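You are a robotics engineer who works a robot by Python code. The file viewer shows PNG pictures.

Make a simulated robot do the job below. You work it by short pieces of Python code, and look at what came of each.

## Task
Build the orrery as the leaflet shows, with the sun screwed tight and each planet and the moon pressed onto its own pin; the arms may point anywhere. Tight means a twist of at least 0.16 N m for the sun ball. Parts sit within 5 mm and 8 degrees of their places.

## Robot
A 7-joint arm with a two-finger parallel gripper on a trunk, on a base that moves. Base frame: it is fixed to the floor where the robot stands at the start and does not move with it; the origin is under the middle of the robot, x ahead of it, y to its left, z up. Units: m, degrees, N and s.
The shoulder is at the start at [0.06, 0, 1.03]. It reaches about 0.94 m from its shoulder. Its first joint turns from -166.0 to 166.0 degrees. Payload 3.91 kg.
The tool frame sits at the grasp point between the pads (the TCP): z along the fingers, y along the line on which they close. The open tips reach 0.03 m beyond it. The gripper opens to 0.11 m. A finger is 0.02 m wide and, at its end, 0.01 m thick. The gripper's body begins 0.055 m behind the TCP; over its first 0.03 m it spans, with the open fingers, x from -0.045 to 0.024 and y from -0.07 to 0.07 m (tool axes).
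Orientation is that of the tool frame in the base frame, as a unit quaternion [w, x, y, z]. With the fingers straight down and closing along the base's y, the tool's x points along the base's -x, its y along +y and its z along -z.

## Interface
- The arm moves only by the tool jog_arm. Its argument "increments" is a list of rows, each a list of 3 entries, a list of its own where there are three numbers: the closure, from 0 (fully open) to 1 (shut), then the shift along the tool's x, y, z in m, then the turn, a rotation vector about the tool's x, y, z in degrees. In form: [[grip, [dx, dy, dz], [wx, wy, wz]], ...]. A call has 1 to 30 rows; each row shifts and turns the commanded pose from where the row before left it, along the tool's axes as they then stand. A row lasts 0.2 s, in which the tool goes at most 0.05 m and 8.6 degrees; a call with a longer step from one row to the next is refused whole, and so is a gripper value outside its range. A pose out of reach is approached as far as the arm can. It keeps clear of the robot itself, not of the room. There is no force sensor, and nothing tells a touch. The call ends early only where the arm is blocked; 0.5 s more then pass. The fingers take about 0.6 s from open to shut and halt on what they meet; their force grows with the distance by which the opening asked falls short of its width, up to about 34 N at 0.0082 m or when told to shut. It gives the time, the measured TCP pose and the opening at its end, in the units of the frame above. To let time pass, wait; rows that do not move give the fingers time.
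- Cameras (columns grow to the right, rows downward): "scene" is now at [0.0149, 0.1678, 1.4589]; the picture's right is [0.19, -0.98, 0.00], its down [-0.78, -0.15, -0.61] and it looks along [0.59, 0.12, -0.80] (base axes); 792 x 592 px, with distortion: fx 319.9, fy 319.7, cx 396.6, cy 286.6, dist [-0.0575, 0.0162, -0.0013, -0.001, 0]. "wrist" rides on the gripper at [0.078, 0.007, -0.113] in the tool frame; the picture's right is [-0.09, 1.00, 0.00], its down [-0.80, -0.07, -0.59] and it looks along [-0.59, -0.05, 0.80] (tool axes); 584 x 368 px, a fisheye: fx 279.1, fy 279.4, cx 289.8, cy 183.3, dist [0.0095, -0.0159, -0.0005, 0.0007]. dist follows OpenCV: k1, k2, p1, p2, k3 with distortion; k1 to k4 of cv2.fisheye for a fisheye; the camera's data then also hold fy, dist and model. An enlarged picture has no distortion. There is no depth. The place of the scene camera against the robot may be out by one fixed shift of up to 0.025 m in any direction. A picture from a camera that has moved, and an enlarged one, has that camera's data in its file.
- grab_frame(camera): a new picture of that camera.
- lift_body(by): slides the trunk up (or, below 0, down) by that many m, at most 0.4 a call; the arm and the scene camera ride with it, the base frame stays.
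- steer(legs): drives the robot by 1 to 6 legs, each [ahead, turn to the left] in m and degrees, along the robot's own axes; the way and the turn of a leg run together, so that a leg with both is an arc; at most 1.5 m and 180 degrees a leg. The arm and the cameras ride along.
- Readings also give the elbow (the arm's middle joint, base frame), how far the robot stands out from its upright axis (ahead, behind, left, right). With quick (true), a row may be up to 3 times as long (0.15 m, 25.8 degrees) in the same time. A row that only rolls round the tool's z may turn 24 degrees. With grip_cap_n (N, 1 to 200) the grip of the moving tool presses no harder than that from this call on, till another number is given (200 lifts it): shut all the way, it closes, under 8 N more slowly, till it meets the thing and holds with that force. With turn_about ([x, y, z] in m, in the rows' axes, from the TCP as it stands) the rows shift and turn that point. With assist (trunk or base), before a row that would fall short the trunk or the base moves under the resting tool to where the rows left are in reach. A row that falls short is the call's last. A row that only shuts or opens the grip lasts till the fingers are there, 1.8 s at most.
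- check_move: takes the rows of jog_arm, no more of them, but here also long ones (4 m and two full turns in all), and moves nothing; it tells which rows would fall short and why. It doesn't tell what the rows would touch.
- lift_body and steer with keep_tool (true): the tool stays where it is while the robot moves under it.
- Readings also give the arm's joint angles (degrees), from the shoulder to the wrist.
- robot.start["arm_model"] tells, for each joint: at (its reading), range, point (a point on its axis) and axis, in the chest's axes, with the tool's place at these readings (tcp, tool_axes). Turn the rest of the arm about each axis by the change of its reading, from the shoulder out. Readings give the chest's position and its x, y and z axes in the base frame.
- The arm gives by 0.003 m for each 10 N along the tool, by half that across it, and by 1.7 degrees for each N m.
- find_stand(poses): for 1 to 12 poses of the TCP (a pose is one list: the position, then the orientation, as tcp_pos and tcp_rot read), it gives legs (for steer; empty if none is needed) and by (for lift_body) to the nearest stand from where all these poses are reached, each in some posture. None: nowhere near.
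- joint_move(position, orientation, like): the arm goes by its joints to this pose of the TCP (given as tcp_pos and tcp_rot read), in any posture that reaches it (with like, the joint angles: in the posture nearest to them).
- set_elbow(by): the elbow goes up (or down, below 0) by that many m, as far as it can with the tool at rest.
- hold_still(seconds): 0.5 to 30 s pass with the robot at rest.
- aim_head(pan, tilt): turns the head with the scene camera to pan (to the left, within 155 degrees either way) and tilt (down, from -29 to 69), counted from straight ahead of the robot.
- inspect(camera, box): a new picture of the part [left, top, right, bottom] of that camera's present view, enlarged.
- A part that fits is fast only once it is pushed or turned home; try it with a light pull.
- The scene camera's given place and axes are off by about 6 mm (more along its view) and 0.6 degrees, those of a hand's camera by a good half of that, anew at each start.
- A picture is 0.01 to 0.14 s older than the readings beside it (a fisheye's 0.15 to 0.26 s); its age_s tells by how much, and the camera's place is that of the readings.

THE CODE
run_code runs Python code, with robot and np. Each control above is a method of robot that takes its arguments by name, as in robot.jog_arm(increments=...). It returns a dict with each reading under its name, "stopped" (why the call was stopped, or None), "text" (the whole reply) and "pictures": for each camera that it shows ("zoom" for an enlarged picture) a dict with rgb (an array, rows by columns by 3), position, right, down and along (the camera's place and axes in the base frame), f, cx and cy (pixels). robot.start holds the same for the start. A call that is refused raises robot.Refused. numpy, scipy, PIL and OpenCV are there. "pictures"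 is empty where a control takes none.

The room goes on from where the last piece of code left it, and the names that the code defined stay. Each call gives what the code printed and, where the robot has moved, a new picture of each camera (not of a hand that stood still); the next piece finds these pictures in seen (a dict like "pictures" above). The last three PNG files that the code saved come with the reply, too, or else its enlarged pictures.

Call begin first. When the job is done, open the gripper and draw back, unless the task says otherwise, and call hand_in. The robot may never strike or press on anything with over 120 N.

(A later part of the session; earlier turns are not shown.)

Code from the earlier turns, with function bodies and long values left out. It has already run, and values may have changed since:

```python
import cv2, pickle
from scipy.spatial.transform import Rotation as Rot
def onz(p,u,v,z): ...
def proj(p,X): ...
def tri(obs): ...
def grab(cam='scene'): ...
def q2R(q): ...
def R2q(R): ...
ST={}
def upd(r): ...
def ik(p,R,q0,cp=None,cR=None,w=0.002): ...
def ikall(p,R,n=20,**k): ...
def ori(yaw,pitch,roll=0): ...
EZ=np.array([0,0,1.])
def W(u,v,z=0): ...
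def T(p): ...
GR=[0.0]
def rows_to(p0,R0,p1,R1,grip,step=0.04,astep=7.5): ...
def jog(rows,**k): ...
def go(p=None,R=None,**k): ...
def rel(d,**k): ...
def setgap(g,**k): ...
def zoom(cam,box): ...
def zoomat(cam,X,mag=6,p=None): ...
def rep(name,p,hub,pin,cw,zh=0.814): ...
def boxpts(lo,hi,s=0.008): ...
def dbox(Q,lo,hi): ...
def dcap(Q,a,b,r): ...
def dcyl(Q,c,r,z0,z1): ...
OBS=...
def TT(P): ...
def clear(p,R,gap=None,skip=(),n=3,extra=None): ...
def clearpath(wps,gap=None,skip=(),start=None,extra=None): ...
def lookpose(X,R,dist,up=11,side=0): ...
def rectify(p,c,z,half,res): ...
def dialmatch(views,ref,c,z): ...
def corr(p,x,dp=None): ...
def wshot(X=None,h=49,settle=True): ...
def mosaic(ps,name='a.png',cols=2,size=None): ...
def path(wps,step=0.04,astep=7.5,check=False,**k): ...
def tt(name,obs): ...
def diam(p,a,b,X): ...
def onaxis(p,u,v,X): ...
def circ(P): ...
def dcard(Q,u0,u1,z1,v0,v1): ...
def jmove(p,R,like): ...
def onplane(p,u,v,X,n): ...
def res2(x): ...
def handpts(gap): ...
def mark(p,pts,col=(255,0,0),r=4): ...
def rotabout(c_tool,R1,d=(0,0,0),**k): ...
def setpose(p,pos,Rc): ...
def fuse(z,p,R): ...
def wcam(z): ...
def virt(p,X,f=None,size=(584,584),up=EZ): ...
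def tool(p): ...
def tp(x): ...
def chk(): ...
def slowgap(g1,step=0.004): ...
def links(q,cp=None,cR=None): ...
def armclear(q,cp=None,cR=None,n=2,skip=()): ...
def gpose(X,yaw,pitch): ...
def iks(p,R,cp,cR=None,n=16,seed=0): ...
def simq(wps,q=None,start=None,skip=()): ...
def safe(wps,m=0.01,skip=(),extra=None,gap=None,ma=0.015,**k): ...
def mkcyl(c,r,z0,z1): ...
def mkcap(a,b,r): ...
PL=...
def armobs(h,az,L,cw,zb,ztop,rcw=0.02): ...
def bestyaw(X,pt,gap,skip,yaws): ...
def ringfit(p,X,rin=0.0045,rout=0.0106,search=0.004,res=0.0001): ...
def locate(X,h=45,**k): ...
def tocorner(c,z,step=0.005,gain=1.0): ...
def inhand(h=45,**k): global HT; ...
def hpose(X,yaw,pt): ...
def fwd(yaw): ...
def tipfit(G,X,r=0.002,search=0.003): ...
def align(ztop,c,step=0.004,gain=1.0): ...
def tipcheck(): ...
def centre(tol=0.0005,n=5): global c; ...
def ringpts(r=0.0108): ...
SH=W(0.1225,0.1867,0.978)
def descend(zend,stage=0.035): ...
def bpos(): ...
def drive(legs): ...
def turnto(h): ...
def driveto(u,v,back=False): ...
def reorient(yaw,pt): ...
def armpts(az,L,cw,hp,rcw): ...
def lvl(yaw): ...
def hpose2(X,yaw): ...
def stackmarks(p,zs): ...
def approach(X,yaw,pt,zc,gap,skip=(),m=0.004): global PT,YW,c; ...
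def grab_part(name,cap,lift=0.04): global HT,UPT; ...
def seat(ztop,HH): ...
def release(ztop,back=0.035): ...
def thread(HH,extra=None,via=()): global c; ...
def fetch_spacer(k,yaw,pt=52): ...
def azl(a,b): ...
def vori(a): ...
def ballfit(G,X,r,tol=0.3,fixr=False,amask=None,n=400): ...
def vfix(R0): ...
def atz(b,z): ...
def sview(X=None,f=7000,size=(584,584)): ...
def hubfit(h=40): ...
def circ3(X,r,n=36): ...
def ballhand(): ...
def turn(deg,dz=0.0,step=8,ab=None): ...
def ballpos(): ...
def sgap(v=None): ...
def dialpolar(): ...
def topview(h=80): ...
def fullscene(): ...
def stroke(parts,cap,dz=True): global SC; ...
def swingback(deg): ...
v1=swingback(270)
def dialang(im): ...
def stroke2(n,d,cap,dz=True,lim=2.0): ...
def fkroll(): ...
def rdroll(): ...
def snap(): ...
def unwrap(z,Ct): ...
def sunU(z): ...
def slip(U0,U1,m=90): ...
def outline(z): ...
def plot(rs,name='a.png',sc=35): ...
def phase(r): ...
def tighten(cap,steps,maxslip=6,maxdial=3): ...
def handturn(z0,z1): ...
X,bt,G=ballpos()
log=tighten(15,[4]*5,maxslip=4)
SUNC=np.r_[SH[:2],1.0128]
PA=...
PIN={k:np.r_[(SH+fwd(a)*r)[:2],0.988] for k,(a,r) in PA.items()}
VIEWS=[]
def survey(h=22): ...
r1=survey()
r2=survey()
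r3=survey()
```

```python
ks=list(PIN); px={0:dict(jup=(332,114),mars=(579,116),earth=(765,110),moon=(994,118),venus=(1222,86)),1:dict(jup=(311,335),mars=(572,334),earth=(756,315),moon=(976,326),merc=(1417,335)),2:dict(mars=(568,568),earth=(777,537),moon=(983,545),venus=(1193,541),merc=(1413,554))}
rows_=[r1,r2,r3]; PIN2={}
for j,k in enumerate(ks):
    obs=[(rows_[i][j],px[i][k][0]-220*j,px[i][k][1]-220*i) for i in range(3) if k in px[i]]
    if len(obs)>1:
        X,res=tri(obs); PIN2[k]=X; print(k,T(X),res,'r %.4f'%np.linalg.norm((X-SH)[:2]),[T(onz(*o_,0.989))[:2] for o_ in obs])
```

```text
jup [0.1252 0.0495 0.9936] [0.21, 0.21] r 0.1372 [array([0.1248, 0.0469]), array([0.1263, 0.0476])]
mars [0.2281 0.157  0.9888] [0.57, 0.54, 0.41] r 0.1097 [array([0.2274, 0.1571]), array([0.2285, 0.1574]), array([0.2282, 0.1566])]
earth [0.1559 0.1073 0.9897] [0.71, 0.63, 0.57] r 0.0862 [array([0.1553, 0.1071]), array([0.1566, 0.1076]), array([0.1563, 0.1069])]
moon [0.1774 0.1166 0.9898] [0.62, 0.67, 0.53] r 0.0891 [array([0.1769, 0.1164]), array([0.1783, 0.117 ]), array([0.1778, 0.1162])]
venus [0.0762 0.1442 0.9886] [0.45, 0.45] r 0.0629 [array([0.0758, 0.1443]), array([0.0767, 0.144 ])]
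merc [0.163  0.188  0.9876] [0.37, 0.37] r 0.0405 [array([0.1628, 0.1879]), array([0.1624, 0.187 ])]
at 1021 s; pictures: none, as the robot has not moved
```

```python
for k,X in PIN2.items(): PIN[k]=np.r_[X[:2],0.989]
PIN['jup']=W(0.1255,0.0472,0.989); PIN['sat'][2]=0.989
BAL={}
def measure(k,a1=0,a2=90,z1=0.90,z2=0.875,r=None):
    u,v,z,r0=PL[k]; r=r0 if r is None else r; X=W(u,v,z)
    safe([(W(u-0.06,v,1.09),vori(a1)),(W(u-0.01,v,1.0),vori(a1)),(W(u-0.01,v,z1),vori(a1))],step=0.035)
    h=int(np.clip(r/0.2*280*2.2,16,60)); wshot(); G1=wshot(X,h,False); b1=ballfit(G1,X,r,tol=0.4)
    safe([(W(u,v,z1),vori((a1+a2)/2)),(W(u,v,z2),vori(a2))],step=0.02)
    wshot(); G2=wshot(X,h,False); b2=ballfit(G2,X,r,tol=0.4); X,res=tri([b1['obs'],b2['obs']]); rr=[np.sin(b['a'])*np.linalg.norm(X-b['o']) for b in (b1,b2)]
    print(k,T(X),res,np.round(rr,5),b1['n'],b2['n']); BAL[k]=(X,float(np.mean(rr))); return [b1['im'],b2['im']]
setgap(0.026,grip_cap_n=200)
ims=measure('moon'); mosaic(ims)
```

```text
gap 0.0258
clear [(0.0415, 'fing', 'sun'), (0.0558, 'fing', 'earth')] (0.125, 'fore', 'abacus')
at [0.3881 0.0874 0.9006] err mm [-1.3  3.1  0.6] deg 0.45 q [  6.7  67.9 -18.7  58.3  21.1  56.7 -26.6] gap 0.0258
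   arm [(0.127, 'fore', 'abacus')]
clear [(0.0389, 'fing', 'moon'), (0.0427, 'fing', 'earth')] (0.11, 'fore', 'aMars')
at [0.3988 0.0837 0.8742] err mm [ 0.4 -0.2 -0.8] deg 0.43 q [  1.9  75.8 -33.9  51.3  38.   62.   58.2] gap 0.0258
   arm [(0.108, 'elbow', 'sun')]
moon [0.3987 0.0851 0.8041] [0.43, 0.43] [0.0059 0.0059] 175 177
at 1030 s; pictures: scene, wrist, a.png
```

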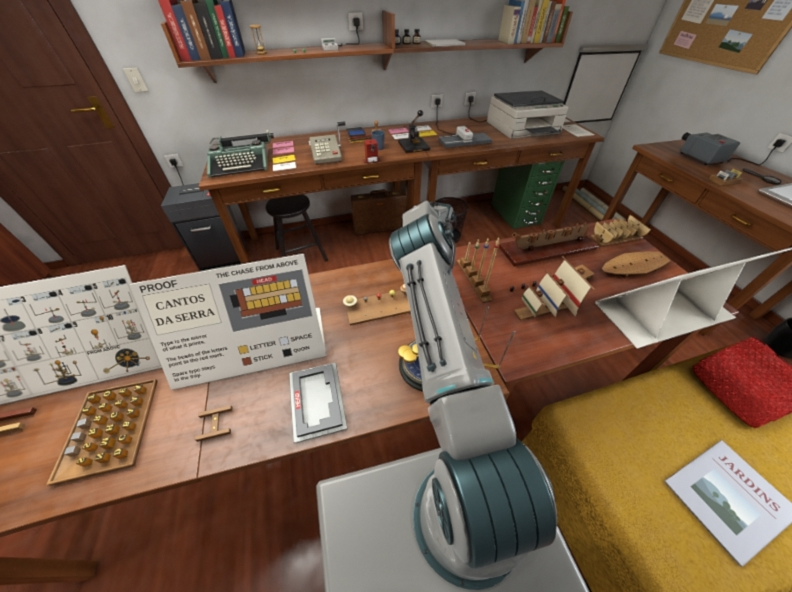

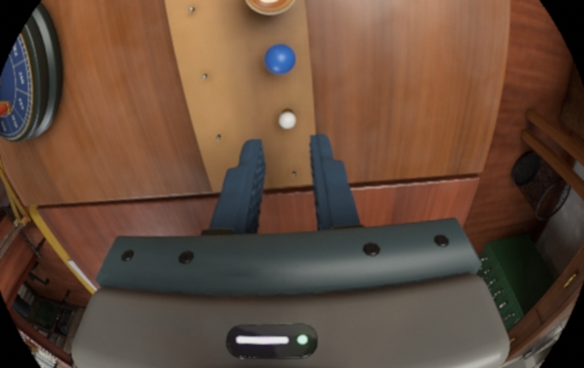

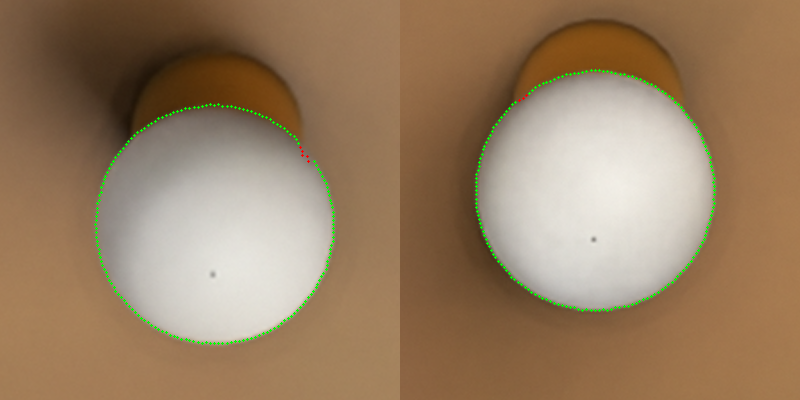

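```python
def bshot(X,r,**k):
    w=wshot(); D=np.linalg.norm(X-w['position']); h=int(np.clip(r/D*280*2.4,18,60)); G=wshot(X,h,False); return ballfit(G,X,r,**k),G
def down(k,zb,zt,a):
    X,r=BAL[k]; X=np.r_[X[:2],zb]; R0=vori(a)
    safe([(ST['p']+np.r_[(X-ST['fp'])[:2],zb+zt+0.014-ST['fp'][2]],vfix(R0))],skip=(k,),step=0.01,m=0.004)
    b,G=bshot(X,r); X=atz(b,zb)
    safe([(ST['p']+np.r_[(X-ST['fp'])[:2]*0.7,zb+zt-ST['fp'][2]],vfix(R0))],skip=(k,),step=0.004,m=0.002)
    for i in range(4):
        b,G=bshot(X,r); X=atz(b,zb); t=ST['fR'].T@(X-ST['fp']); tilt=np.degrees(ST['fR'].T@EZ)[:2]; print('in tool',(t*1000).round(2),'by size',(ST['fR'].T@(b['X']-ST['fp'])*1000).round(2),'tilt',tilt.round(2))
        if (abs(t[0])<0.0009 and abs(t[1])<0.0006 and abs(t[2]-zt)<0.0015) or i==3: break
        jog([[GR[0],[t[0]*0.6,t[1]*0.6,(t[2]-zt)*0.5],[0,0,0]]])
    return X,b,G
def held(r):
    global BT
    wshot(); b,G=bshot(tp(BT),r); t=ST['fR'].T@(b['X']-ST['fp']); print('held',(t*1000).round(2),'gap',ST['gap'],b['n']); return t,b,G
X,b,G=down('moon',0.803,0.0235,90); BT=ST['fR'].T@(X-ST['fp']); UP0=ST['fR'].T@EZ; RB=0.0059
slowgap(0.016); setgap(0.0,grip_cap_n=15); t,b2,G2=held(RB)
mosaic([G,G2])
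```

```text
clear [(0.0197, 'fing', 'board'), (0.0261, 'fing', 'earth')] (0.084, 'fore', 'aMars')
at [0.3993 0.0836 0.8396] err mm [ 1.  -1.7 -0.7] deg 0.25 q [  2.3  79.1 -32.9  50.   38.5  59.4  58.4] gap 0.0258
   arm [(0.083, 'fore', 'aMars')]
clear [(0.0053, 'fing', 'board'), (0.0146, 'fing', 'table')] (0.073, 'elbow', 'sun')
at [0.3987 0.084  0.8265] err mm [-0.3  0.3  0.7] deg 0.34 q [  2.7  80.5 -32.5  49.1  38.5  58.6  58.1] gap 0.0258
   arm [(0.074, 'fore', 'aMars')]
in tool [ 0.32 -0.08 23.8 ] by size [ 0.64 -0.04 23.26] tilt [0.04 0.07]
gap 0.0159
gap 0.01
held [ 0.44  0.02 22.87] gap 0.01 102
at 1036 s; pictures: scene, wrist, a.png
```

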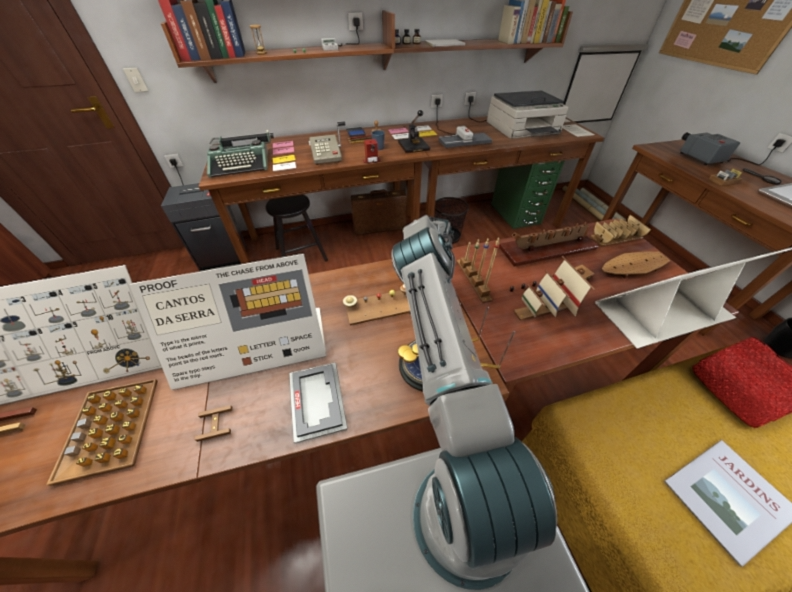

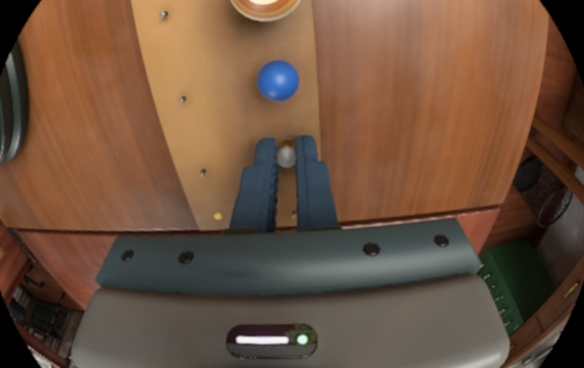

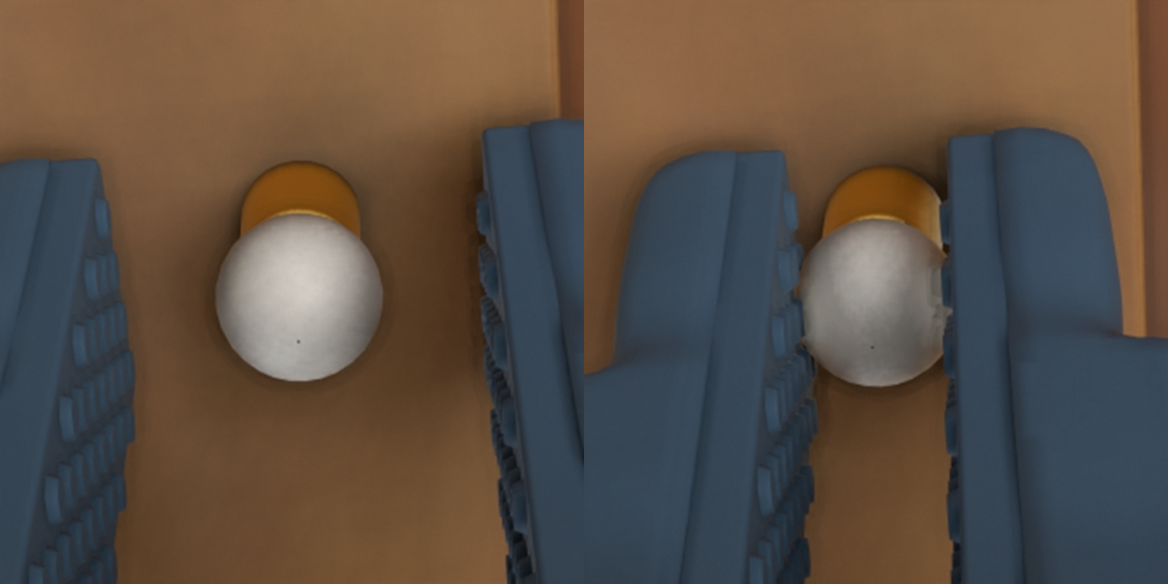

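```python
rel([0,0,0.012],step=0.002); t,b3,G3=held(RB); rel([0,0,0.04],step=0.01); OBS.pop('moon'); t,b4,G4=held(RB)
safe([(W(0.39,0.09,1.10),vori(90)),(W(0.25,0.22,1.20),vori(90))],step=0.035)
def sideviews(X0,f=9000):
    out=[]
    jmove(W(0.08,0.39,1.45),vori(90),[-20,0,0,80,0,100,110])
    for a in (90,0):
        if a==0: go(None,vori(0),astep=8)
        wshot(); s=grab('scene'); Xs=tp(X0)+SO2; z1=zoomat('scene',Xs,8,s); out.append(virt(z1,Xs,f,(584,584)))
    return out
SO2=onplane(v1,0,0,SH,EZ)*0+np.array([0.02,0.003,0.016])
sv=sideviews(BT); mosaic([G3,G4]+sv)
```

```text
at [0.3994 0.0843 0.8382] err mm [ 0.9  0.5 -0.2] deg 0.00 q [  2.5  79.1 -32.6  50.   38.2  59.1  58. ] gap 0.01
held [ 0.28 -0.01 23.15] gap 0.01 100
at [0.3991 0.0838 0.8783] err mm [ 0.  -0.6  0.1] deg 0.00 q [  1.7  74.8 -33.1  52.7  37.1  61.   57.7] gap 0.01
held [ 0.32  0.01 23.12] gap 0.01 104
clear [(0.0533, 'fing', 'earth'), (0.0699, 'fing', 'board')] (0.123, 'elbow', 'sun')
at [0.2487 0.2217 1.1994] err mm [-1.7  1.3 -0.6] deg 0.40 q [-29.4  27.6 -47.9  90.7  21.4  71.   67.6] gap 0.01
   arm [(0.323, 'upper', 'sun')]
jm at [0.0796 0.3886 1.4508] [-30.   -1.3  -9.6  78.4  -0.2 103.1 109.6] elbow [-0.2344  0.2796  1.541 ]
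at [0.0792 0.3886 1.4512] err mm [-0.6  0.2  0.5] deg 0.52 q [-29.9  -1.6  -9.6  78.7  -0.1 102.6  20.1] gap 0.01
at 1050 s; pictures: scene, wrist, a.png
```

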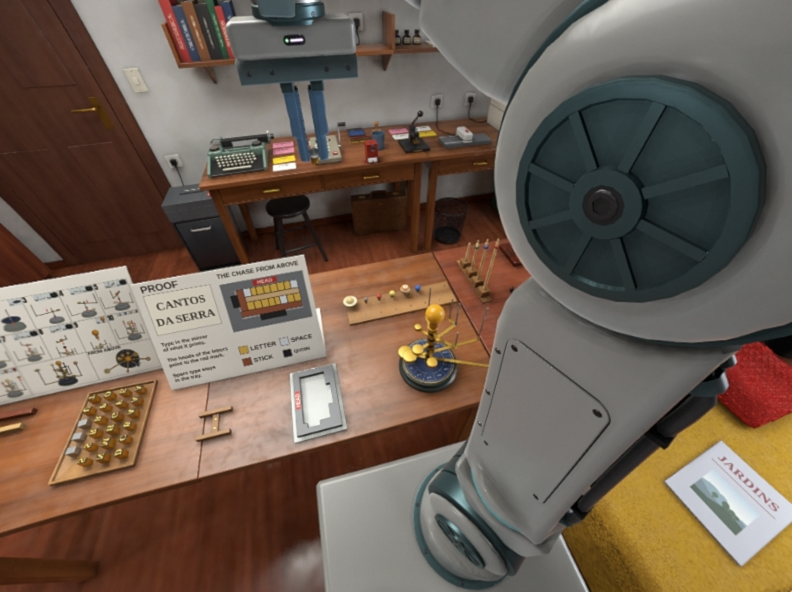

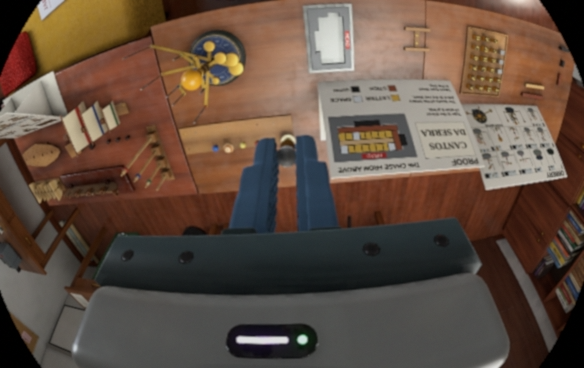

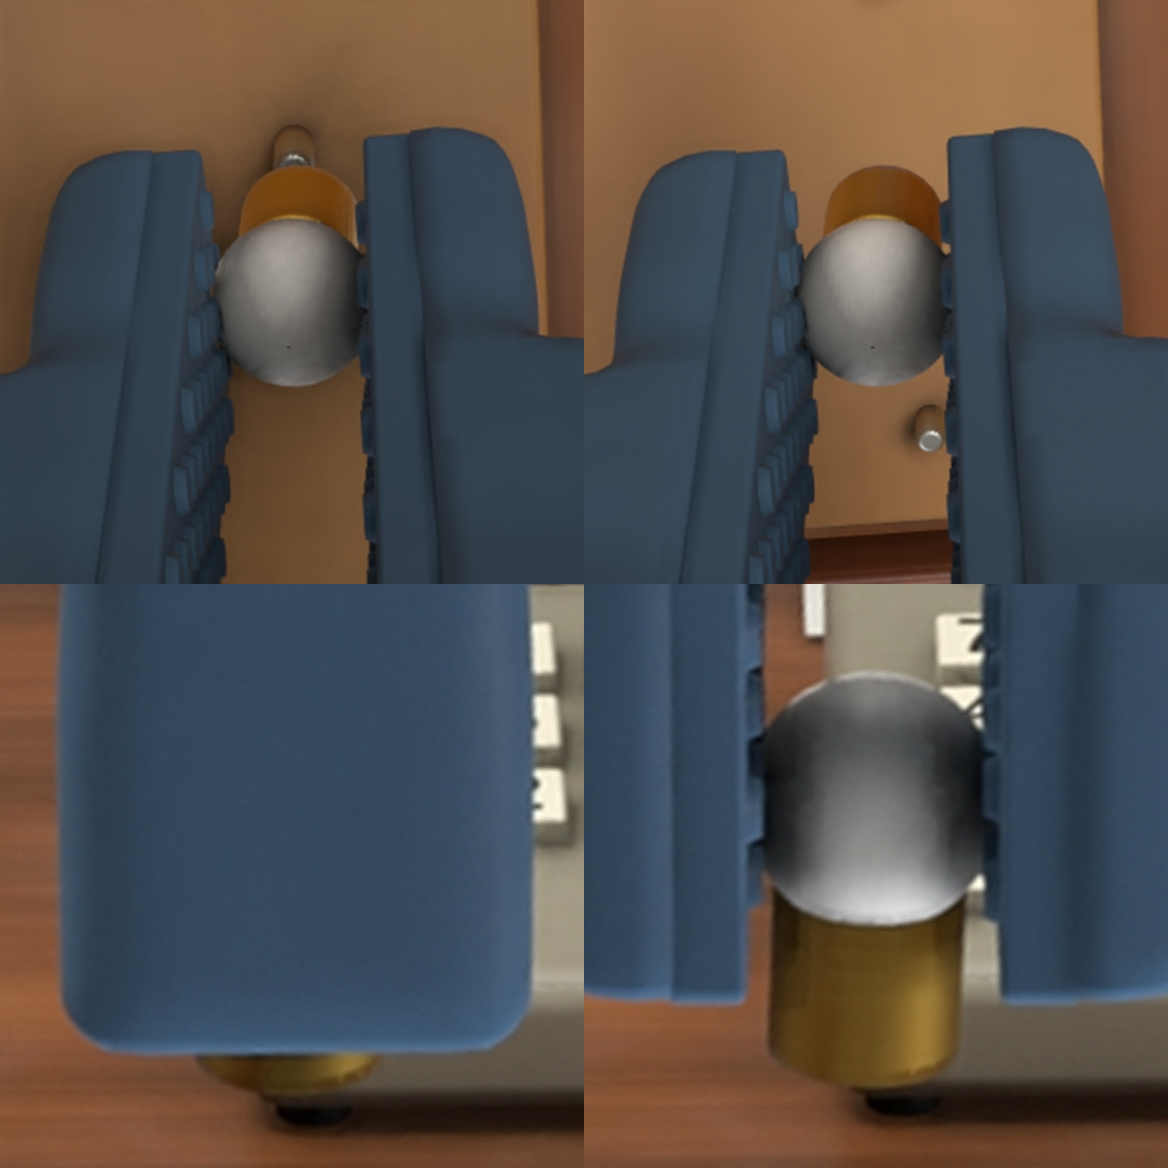

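```python
BT=np.array([0.0003,0.0,0.0232]); AX=np.array([0,0.044,1.0]); AX/=np.linalg.norm(AX); SB=BT+AX*0.0123
def pori(a):
    R=vori(a); n=R@(-AX); return Rot.from_rotvec(np.cross(n,EZ)).as_matrix()@R
def pinfit(k,search=0.003):
    w=wshot(); G=wshot(PIN[k],22,False); c,rr,im=ringfit(G,PIN[k],rin=0.001,rout=0.001,search=search,res=0.00004); print('pin',T(c),(rr*1000).round(2),'socket',T(tp(SB)),'off mm',(T(c)-T(tp(SB)))*1000); return c,G,im
def above(k,a,hgt=0.014):
    R=pori(a); X=PIN[k]
    jmove(np.r_[X[:2],1.17],R,[15,10,0,115,0,55,a-15])
    safe([(X+[0,0,hgt+0.03]-R@SB,R),(X+[0,0,hgt]-R@SB,R)],step=0.02,m=0.008)
    return pinfit(k)
def sv_at(X,f=9000,size=(584,584)): return sview(X,f,size)
c,G,im=above('moon',-38)
mosaic([wshot(tp(SB),40,False),im,sv_at(PIN['moon'],7000)],cols=3,size=(500,500))
```

```text
jm at [0.1768 0.1164 1.1704] [ 15.8  14.7  -3.  105.3  -0.4  57.8 -56.8] elbow [-0.1346  0.2298  1.518 ]
clear [(0.0192, 'fing', 'aMoonpin'), (0.0202, 'fing', 'aEarth')] (0.166, 'fore', 'sun')
at [0.176  0.1191 1.0387] err mm [-1.4  1.2  0.2] deg 0.19 q [ 15.9  25.9  -2.6 113.8  -0.6  38.3 -56.3] gap 0.01
   arm [(0.166, 'fore', 'sun')]
pin [0.1781 0.1167 0.989 ] [1.06 1.06] socket [0.1766 0.1177 1.0031] off mm [  1.4962  -0.9761 -14.1119]
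at 1055 s; pictures: scene, wrist, a.png
```

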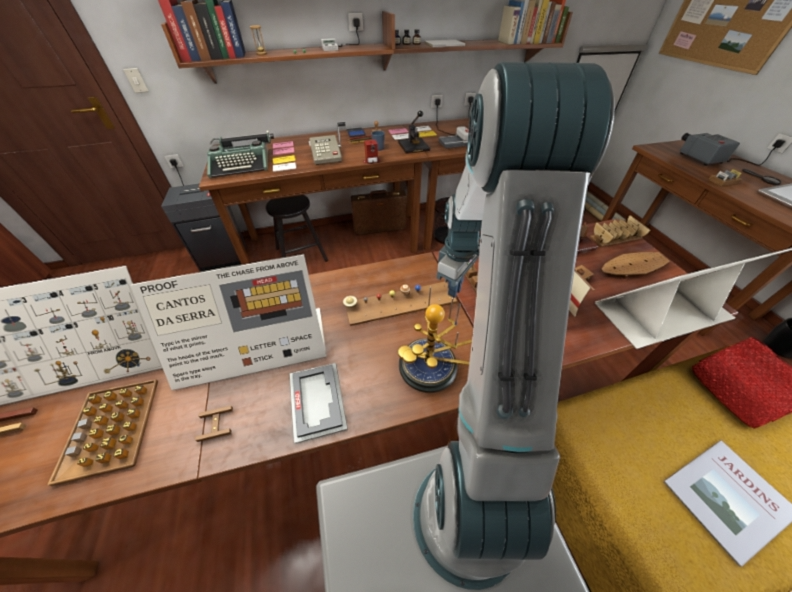

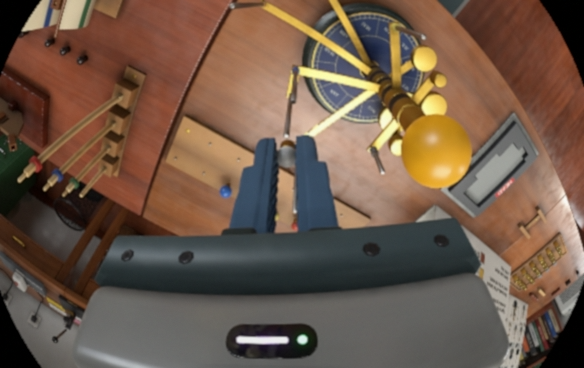

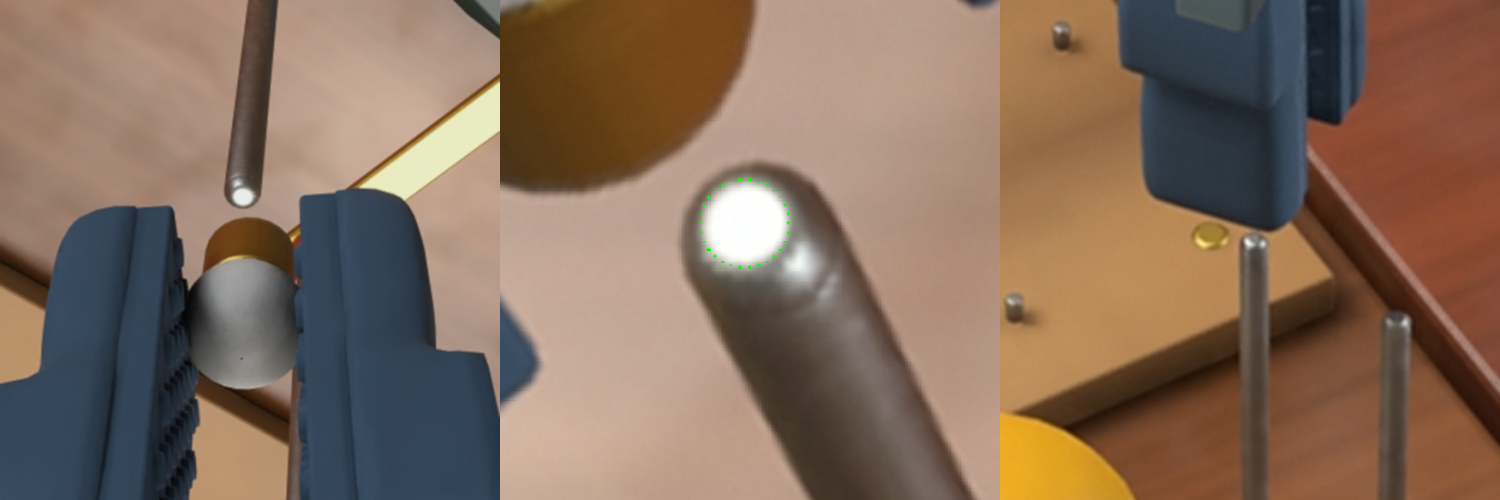

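```python
def centre_on(k,tol=0.0006,n=5):
    for i in range(n):
        c,G,im=pinfit(k,0.002); e=(c-tp(SB))[:2]
        if np.linalg.norm(e)<tol: break
        rel(np.r_[e*0.7,0])
    return c,G,im
def pinline(G,c,z0,z1):
    """sideways offset of the pin's shank from c, square to the line of sight"""
    d=(c-G['position']); d[2]=0; d/=np.linalg.norm(d); s_=np.cross(EZ,d); ts=np.arange(-0.006,0.006,0.00005); zs=np.linspace(z0,z1,40)
    P=np.r_[c[:2],0]+ts[None,:,None]*s_+zs[:,None,None]*EZ; uv=proj(G,P.reshape(-1,3)).reshape(len(zs),len(ts),2).astype(np.float32)
    im=cv2.remap(G['rgb'],uv[...,0],uv[...,1],cv2.INTER_CUBIC); pr=np.log(im.astype(np.float32)+15); g=np.median(np.linalg.norm(np.gradient(cv2.GaussianBlur(pr,(0,0),1.2),axis=1),axis=2),axis=0)
    best=max((np.sqrt(g[i]*g[i+w]),i,w) for w in range(72,86) for i in range(40,len(ts)-w-40)); off=ts[best[1]]+best[2]*0.000025
    return c+s_*off,s_,best[2]*0.05
def pcheck(k,c,h=36):
    wshot(); G=wshot(np.r_[c[:2],tp(SB)[2]-0.012],h,False); zt=min(tp(SB)[2]-0.014,0.984); c2,s_,w=pinline(G,c,zt-0.015,zt)
    lat=(c2-tp(SB))@s_; print('socket',T(tp(SB)),'pin sideways %.2f mm (width %.1f)'%(lat*1000,w),'fore/aft by reading %.2f'%((c-tp(SB))@np.cross(s_,EZ)*1000),'gap',ST['gap']); return lat*s_,G
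c,G,im=centre_on('moon'); PIN['moon']=c
rel([0,0,0.9905-tp(SB)[2]],step=0.003); e,G1=pcheck('moon',c)
mosaic([mark(G1,np.vstack([circ3(tp(SB),0.0044,24),c]),r=1),sv_at(c,9000)])
```

```text
pin [0.1781 0.1167 0.989 ] [1.06 1.06] socket [0.1767 0.1177 1.0031] off mm [  1.4251  -1.0037 -14.059 ]
at [0.1779 0.1184 1.0375] err mm [ 1.2  0.1 -1. ] deg 0.00 q [ 15.9  26.   -2.6 113.7  -0.6  38.3 -56.3] gap 0.01
pin [0.1777 0.1161 0.989 ] [1.06 1.06] socket [0.1775 0.1169 1.0025] off mm [  0.2118  -0.8515 -13.507 ]
at [0.1781 0.1169 1.0374] err mm [ 0.4 -0.9 -0.1] deg 0.00 q [ 16.   26.1  -2.6 113.5  -0.6  38.4 -56.4] gap 0.01
pin [0.178  0.1161 0.989 ] [1.06 1.06] socket [0.1786 0.1158 1.0022] off mm [ -0.5584   0.31   -13.2499]
at [0.1781 0.117  1.0374] err mm [ 0.4 -0.1  0. ] deg 0.00 q [ 16.   26.1  -2.6 113.5  -0.6  38.4 -56.4] gap 0.01
pin [0.178  0.1161 0.989 ] [1.06 1.06] socket [0.1786 0.1158 1.0023] off mm [ -0.5602   0.2844 -13.2998]
at [0.1775 0.1172 1.0386] err mm [-0.3 -0.1  1.2] deg 0.00 q [ 16.   26.   -2.6 113.7  -0.6  38.3 -56.4] gap 0.01
pin [0.1781 0.1159 0.989 ] [1.06 1.06] socket [0.1775 0.1158 1.0029] off mm [  0.6022   0.166  -13.9239]
at [0.1775 0.1172 1.0386] err mm [-0.4 -0.2  0. ] deg 0.00 q [ 16.   26.   -2.6 113.7  -0.6  38.3 -56.4] gap 0.01
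at [0.1781 0.1167 1.0263] err mm [ 0.7 -0.3  0.1] deg 0.00 q [ 16.1  27.3  -2.5 114.   -0.6  36.6 -56.4] gap 0.01
socket [0.1785 0.1155 0.9906] pin sideways -0.33 mm (width 3.8) fore/aft by reading -0.16 gap 0.01
at 1061 s; pictures: scene, wrist, a.png
```

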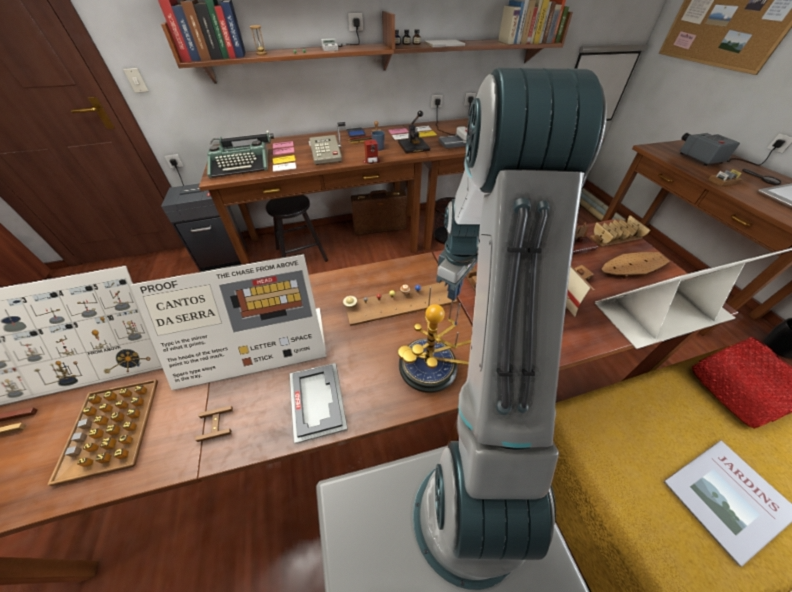

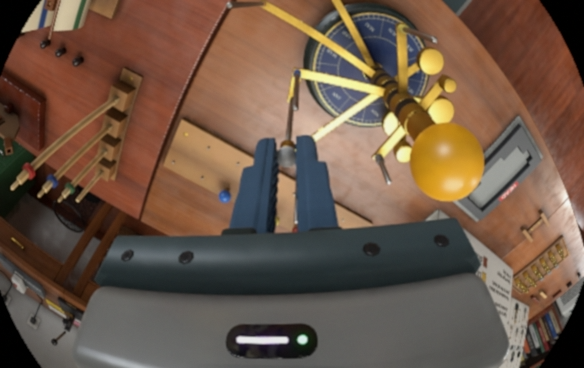

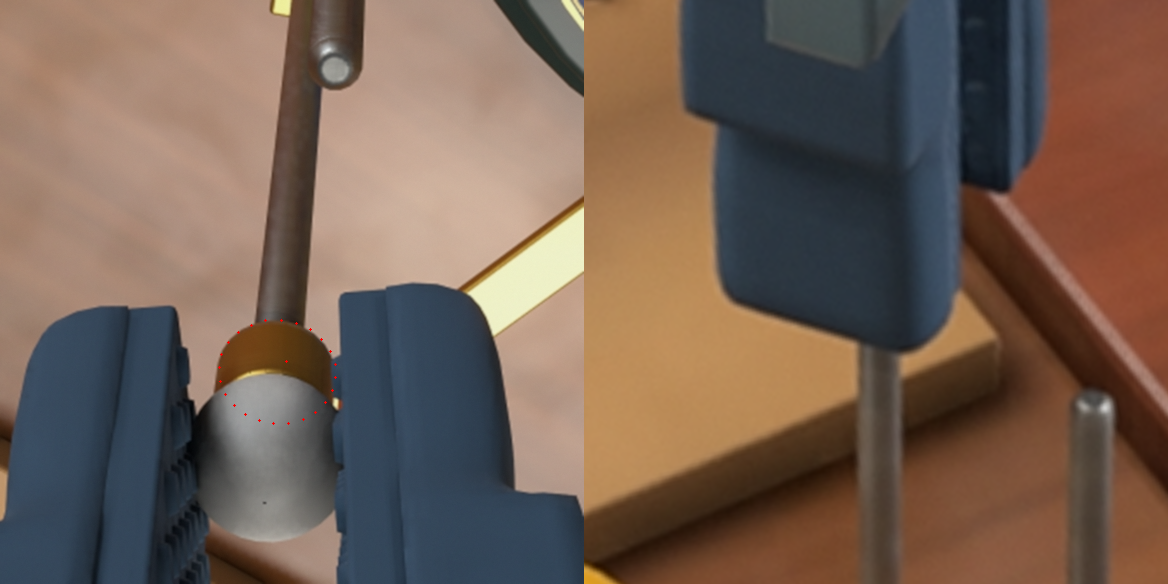

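```python
def press(k,c,n,step=0.0015,maxgive=0.0028,r=None,z0=None):
    global CZ
    out=[]
    for i in range(n):
        rel([0,0,-step],step=0.001) if False else jog([[GR[0],(ST['R'].T@np.array([0,0,-step/2])).tolist(),[0,0,0]]]*2)
        CZ-=step; e,G=pcheck(k,c); b=ballfit(G,tp(BT),RB); t=ST['fR'].T@(b['X']-ST['fp']); give=tp(SB)[2]-CZ
        print('    cmd %.4f give %.1f mm'%(CZ,give*1000),'ball',(t*1000).round(2),ST['q']); out.append(G)
        if give>maxgive: break
    return out
CZ=tp(SB)[2]
gs=press('moon',c,7)
mosaic(gs[-6:],cols=3,size=(450,450))
```

```text
socket [0.1771 0.1156 0.9887] pin sideways -0.19 mm (width 3.9) fore/aft by reading 0.98 gap 0.01
    cmd 0.9891 give -0.4 mm ball [ 0.28  0.02 23.18] [ 16.1  27.5  -2.5 114.   -0.6  36.4 -56.4]
socket [0.1786 0.1159 0.9881] pin sideways -0.25 mm (width 3.8) fore/aft by reading -0.42 gap 0.01
    cmd 0.9876 give 0.5 mm ball [ 0.22 -0.03 23.36] [ 16.1  27.6  -2.5 114.   -0.6  36.2 -56.4]
socket [0.1785 0.116  0.9864] pin sideways -0.23 mm (width 3.8) fore/aft by reading -0.40 gap 0.01
    cmd 0.9861 give 0.3 mm ball [ 0.2  -0.04 23.4 ] [ 16.1  27.8  -2.5 114.1  -0.6  36.  -56.4]
socket [0.1787 0.1158 0.9853] pin sideways -0.17 mm (width 3.8) fore/aft by reading -0.44 gap 0.01
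    cmd 0.9846 give 0.7 mm ball [ 0.27 -0.01 23.27] [ 16.1  27.9  -2.5 114.1  -0.6  35.9 -56.3]
socket [0.1784 0.1165 0.9834] pin sideways -0.22 mm (width 3.8) fore/aft by reading -0.55 gap 0.01
    cmd 0.9831 give 0.3 mm ball [ 0.15 -0.03 23.49] [ 16.1  28.1  -2.5 114.1  -0.6  35.7 -56.3]
socket [0.1777 0.1148 0.9828] pin sideways 0.06 mm (width 3.9) fore/aft by reading 0.84 gap 0.01
    cmd 0.9816 give 1.2 mm ball [ 0.26  0.01 23.22] [ 16.2  28.3  -2.4 114.1  -0.6  35.5 -56.5]
socket [0.1774 0.1156 0.9792] pin sideways -0.21 mm (width 3.9) fore/aft by reading 0.78 gap 0.01
    cmd 0.9801 give -0.9 mm ball [ 0.27  0.02 23.21] [ 16.2  28.6  -2.4 114.1  -0.5  35.3 -56.5]
at 1069 s; pictures: scene, wrist, a.png
```

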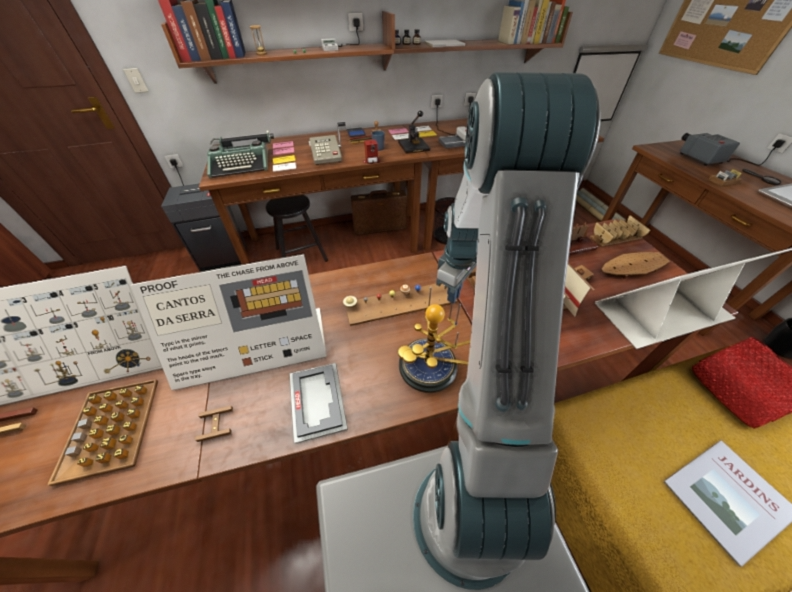

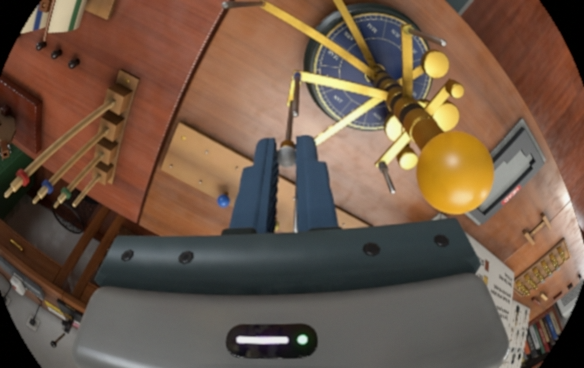

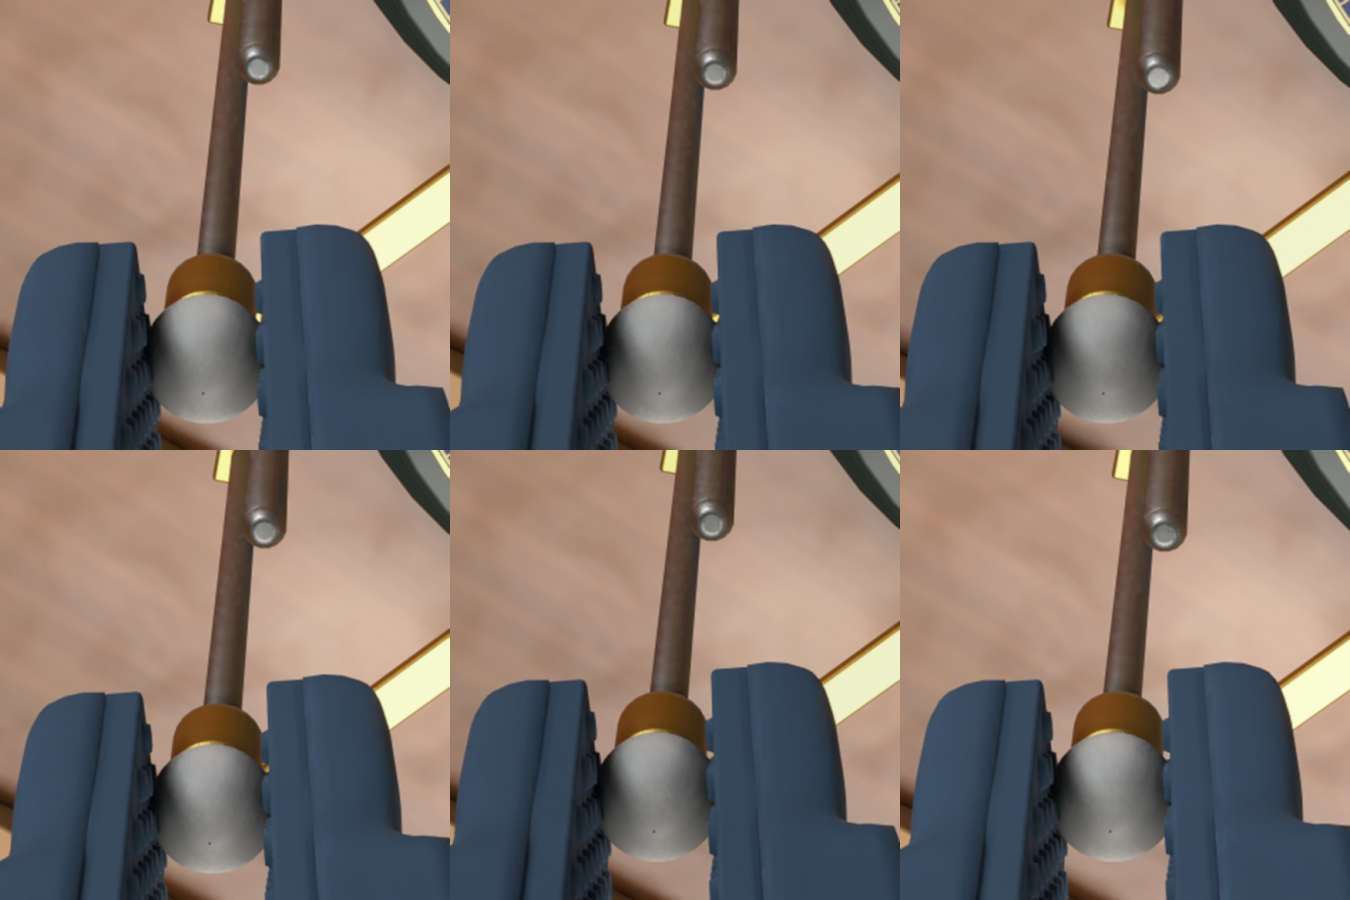

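```python
gs=press('moon',c,4,step=0.0012)
mosaic(gs[-4:],cols=4,size=(420,420))
```

```text
socket [0.1774 0.1157 0.9792] pin sideways -0.20 mm (width 3.9) fore/aft by reading 0.73 gap 0.01
    cmd 0.9789 give 0.3 mm ball [ 0.23  0.03 23.26] [ 16.2  28.6  -2.4 114.2  -0.6  35.2 -56.4]
socket [0.1783 0.1148 0.9789] pin sideways 0.03 mm (width 3.9) fore/aft by reading 0.35 gap 0.01
    cmd 0.9777 give 1.2 mm ball [ 0.25 -0.   23.23] [ 16.2  28.7  -2.4 114.1  -0.6  35.1 -56.4]
socket [0.1787 0.1143 0.9779] pin sideways 0.30 mm (width 4.0) fore/aft by reading 0.24 gap 0.01
    cmd 0.9765 give 1.3 mm ball [ 0.28 -0.01 23.14] [ 16.2  28.8  -2.4 114.1  -0.6  34.9 -56.4]
socket [0.1789 0.1143 0.9776] pin sideways 0.34 mm (width 3.9) fore/aft by reading 0.05 gap 0.01
    cmd 0.9753 give 2.3 mm ball [ 0.28 -0.04 23.21] [ 16.1  28.8  -2.5 114.2  -0.6  34.7 -56.3]
at 1073 s; pictures: scene, wrist, a.png
```

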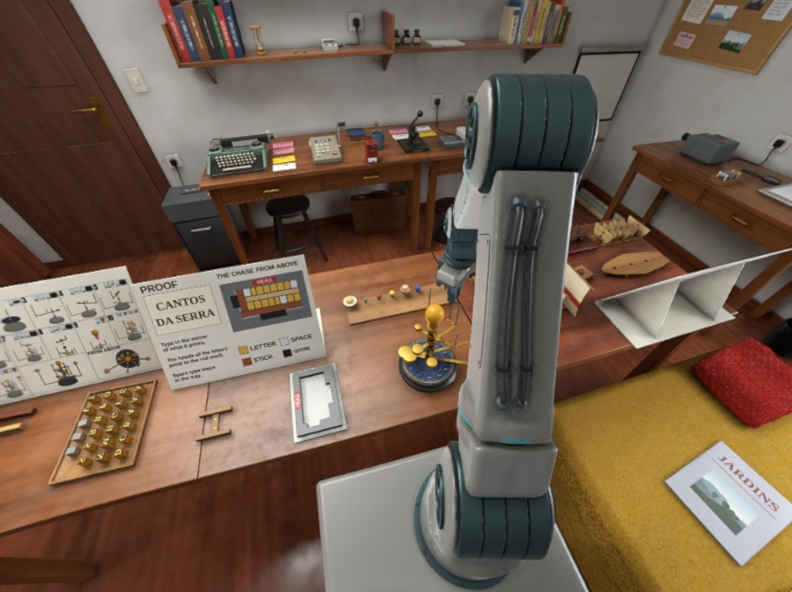

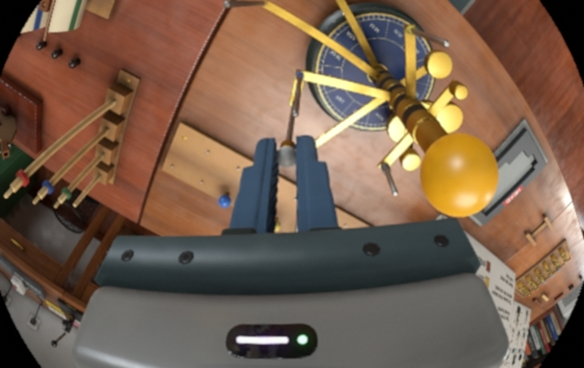

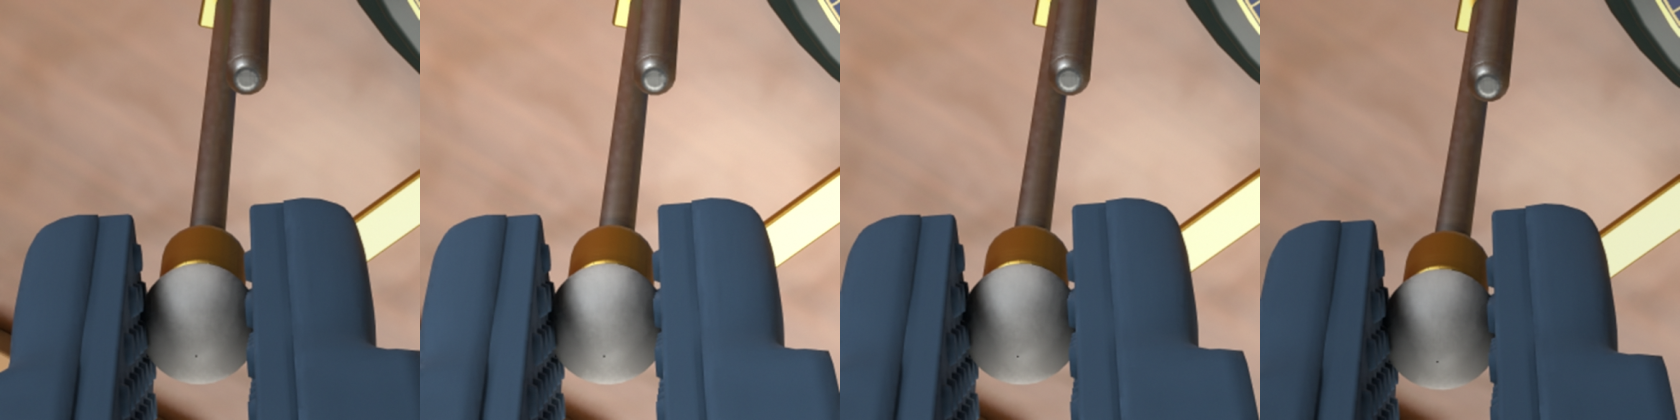

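```python
def vmove(d,step=0.001):
    n=max(1,int(np.ceil(abs(d)/step))); return jog([[GR[0],(ST['R'].T@np.array([0,0,d/n])).tolist(),[0,0,0]]]*n)
def bview(k,h=36):
    wshot(); G=wshot(tp(SB)-[0,0,0.008],h,False); b=ballfit(G,tp(BT),RB,tol=0.45); t=ST['fR'].T@(b['X']-ST['fp']); print('   hand',T(tp(BT)),'ball in tool',(t*1000).round(2),'ball',T(b['X']),'gap',ST['gap']); return G,t
vmove(0.004); G1,t1=bview('moon'); setgap(0.018); G2,t2=bview('moon')
setgap(0.0,grip_cap_n=3); upd(robot.hold_still(seconds=1.0)); G3,t3=bview('moon')
vmove(0.004); G4,t4=bview('moon')
mosaic([G1,G2,G3,G4],cols=4,size=(420,420))
```

```text
hand [0.1798 0.1162 0.9912] ball in tool [ 0.25  0.03 23.17] ball [0.1798 0.1162 0.9912] gap 0.01
gap 0.0179
   hand [0.178 0.117 0.992] ball in tool [-0.44 -0.69 23.48] ball [0.1791 0.1169 0.9918] gap 0.0179
gap 0.0105
   hand [0.1784 0.1169 0.9923] ball in tool [-0.31  0.02 23.18] ball [0.1788 0.1173 0.9923] gap 0.0108
   hand [0.1784 0.1165 0.9954] ball in tool [-0.28  0.1  23.38] ball [0.1788 0.1169 0.9952] gap 0.0107
at 1080 s; pictures: scene, wrist, a.png
```

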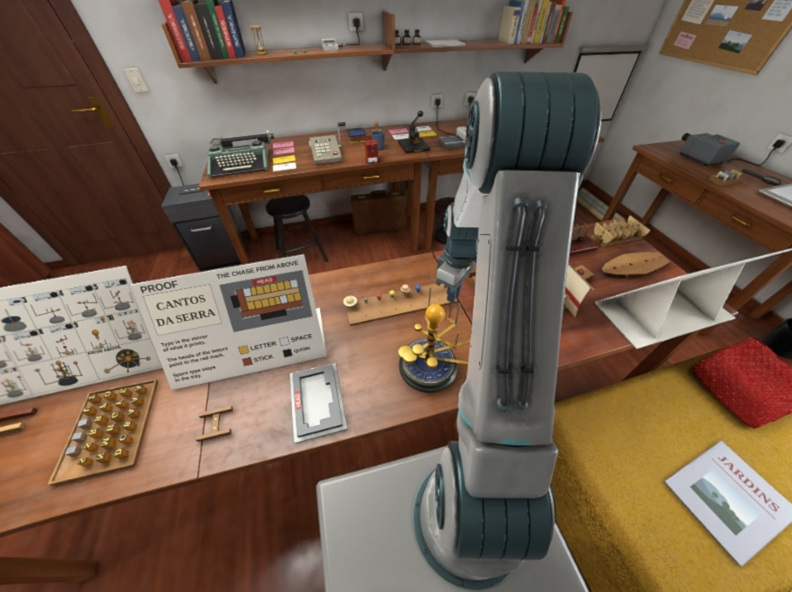

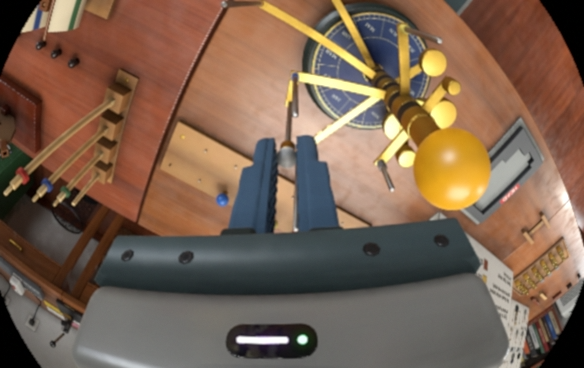

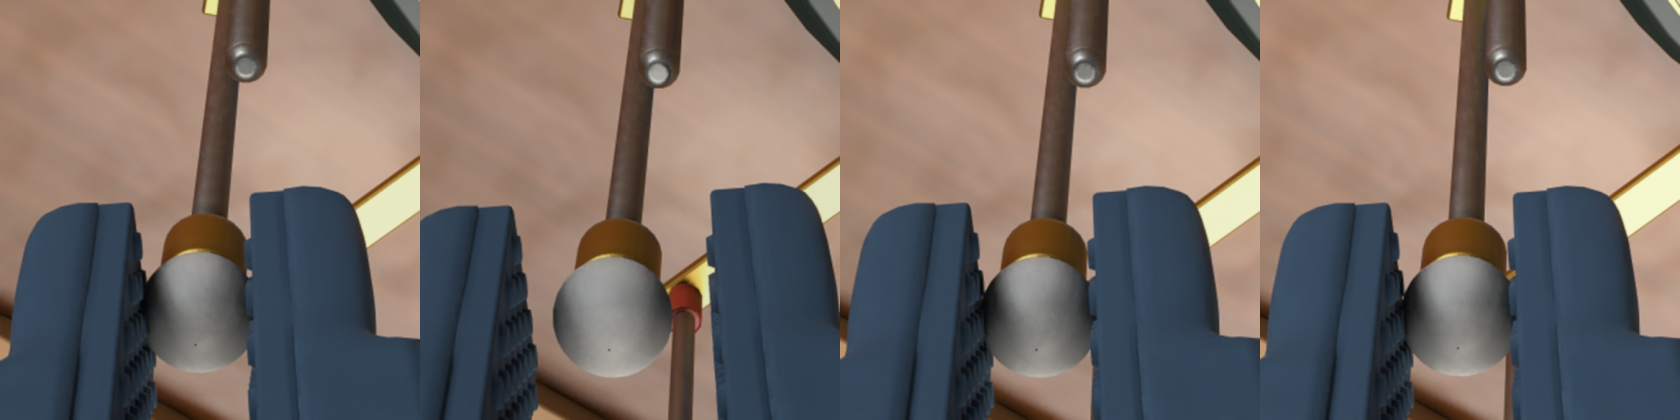

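```python
vmove(0.002); G5,t5=bview('moon'); v5=sv_at(PIN['moon']-[0,0,0.05],2500)
vmove(-0.006); G6,t6=bview('moon'); v6=sv_at(PIN['moon']-[0,0,0.05],2500)
mosaic([G5,G6,v5,v6],cols=2,size=(520,520))
```

```text
hand [0.1794 0.116  0.9979] ball in tool [-0.25  0.02 23.74] ball [0.1798 0.1163 0.9973] gap 0.0107
   hand [0.1786 0.1163 0.9923] ball in tool [-0.28  0.02 23.81] ball [0.1791 0.1166 0.9917] gap 0.0107
at 1083 s; pictures: scene, wrist, a.png
```

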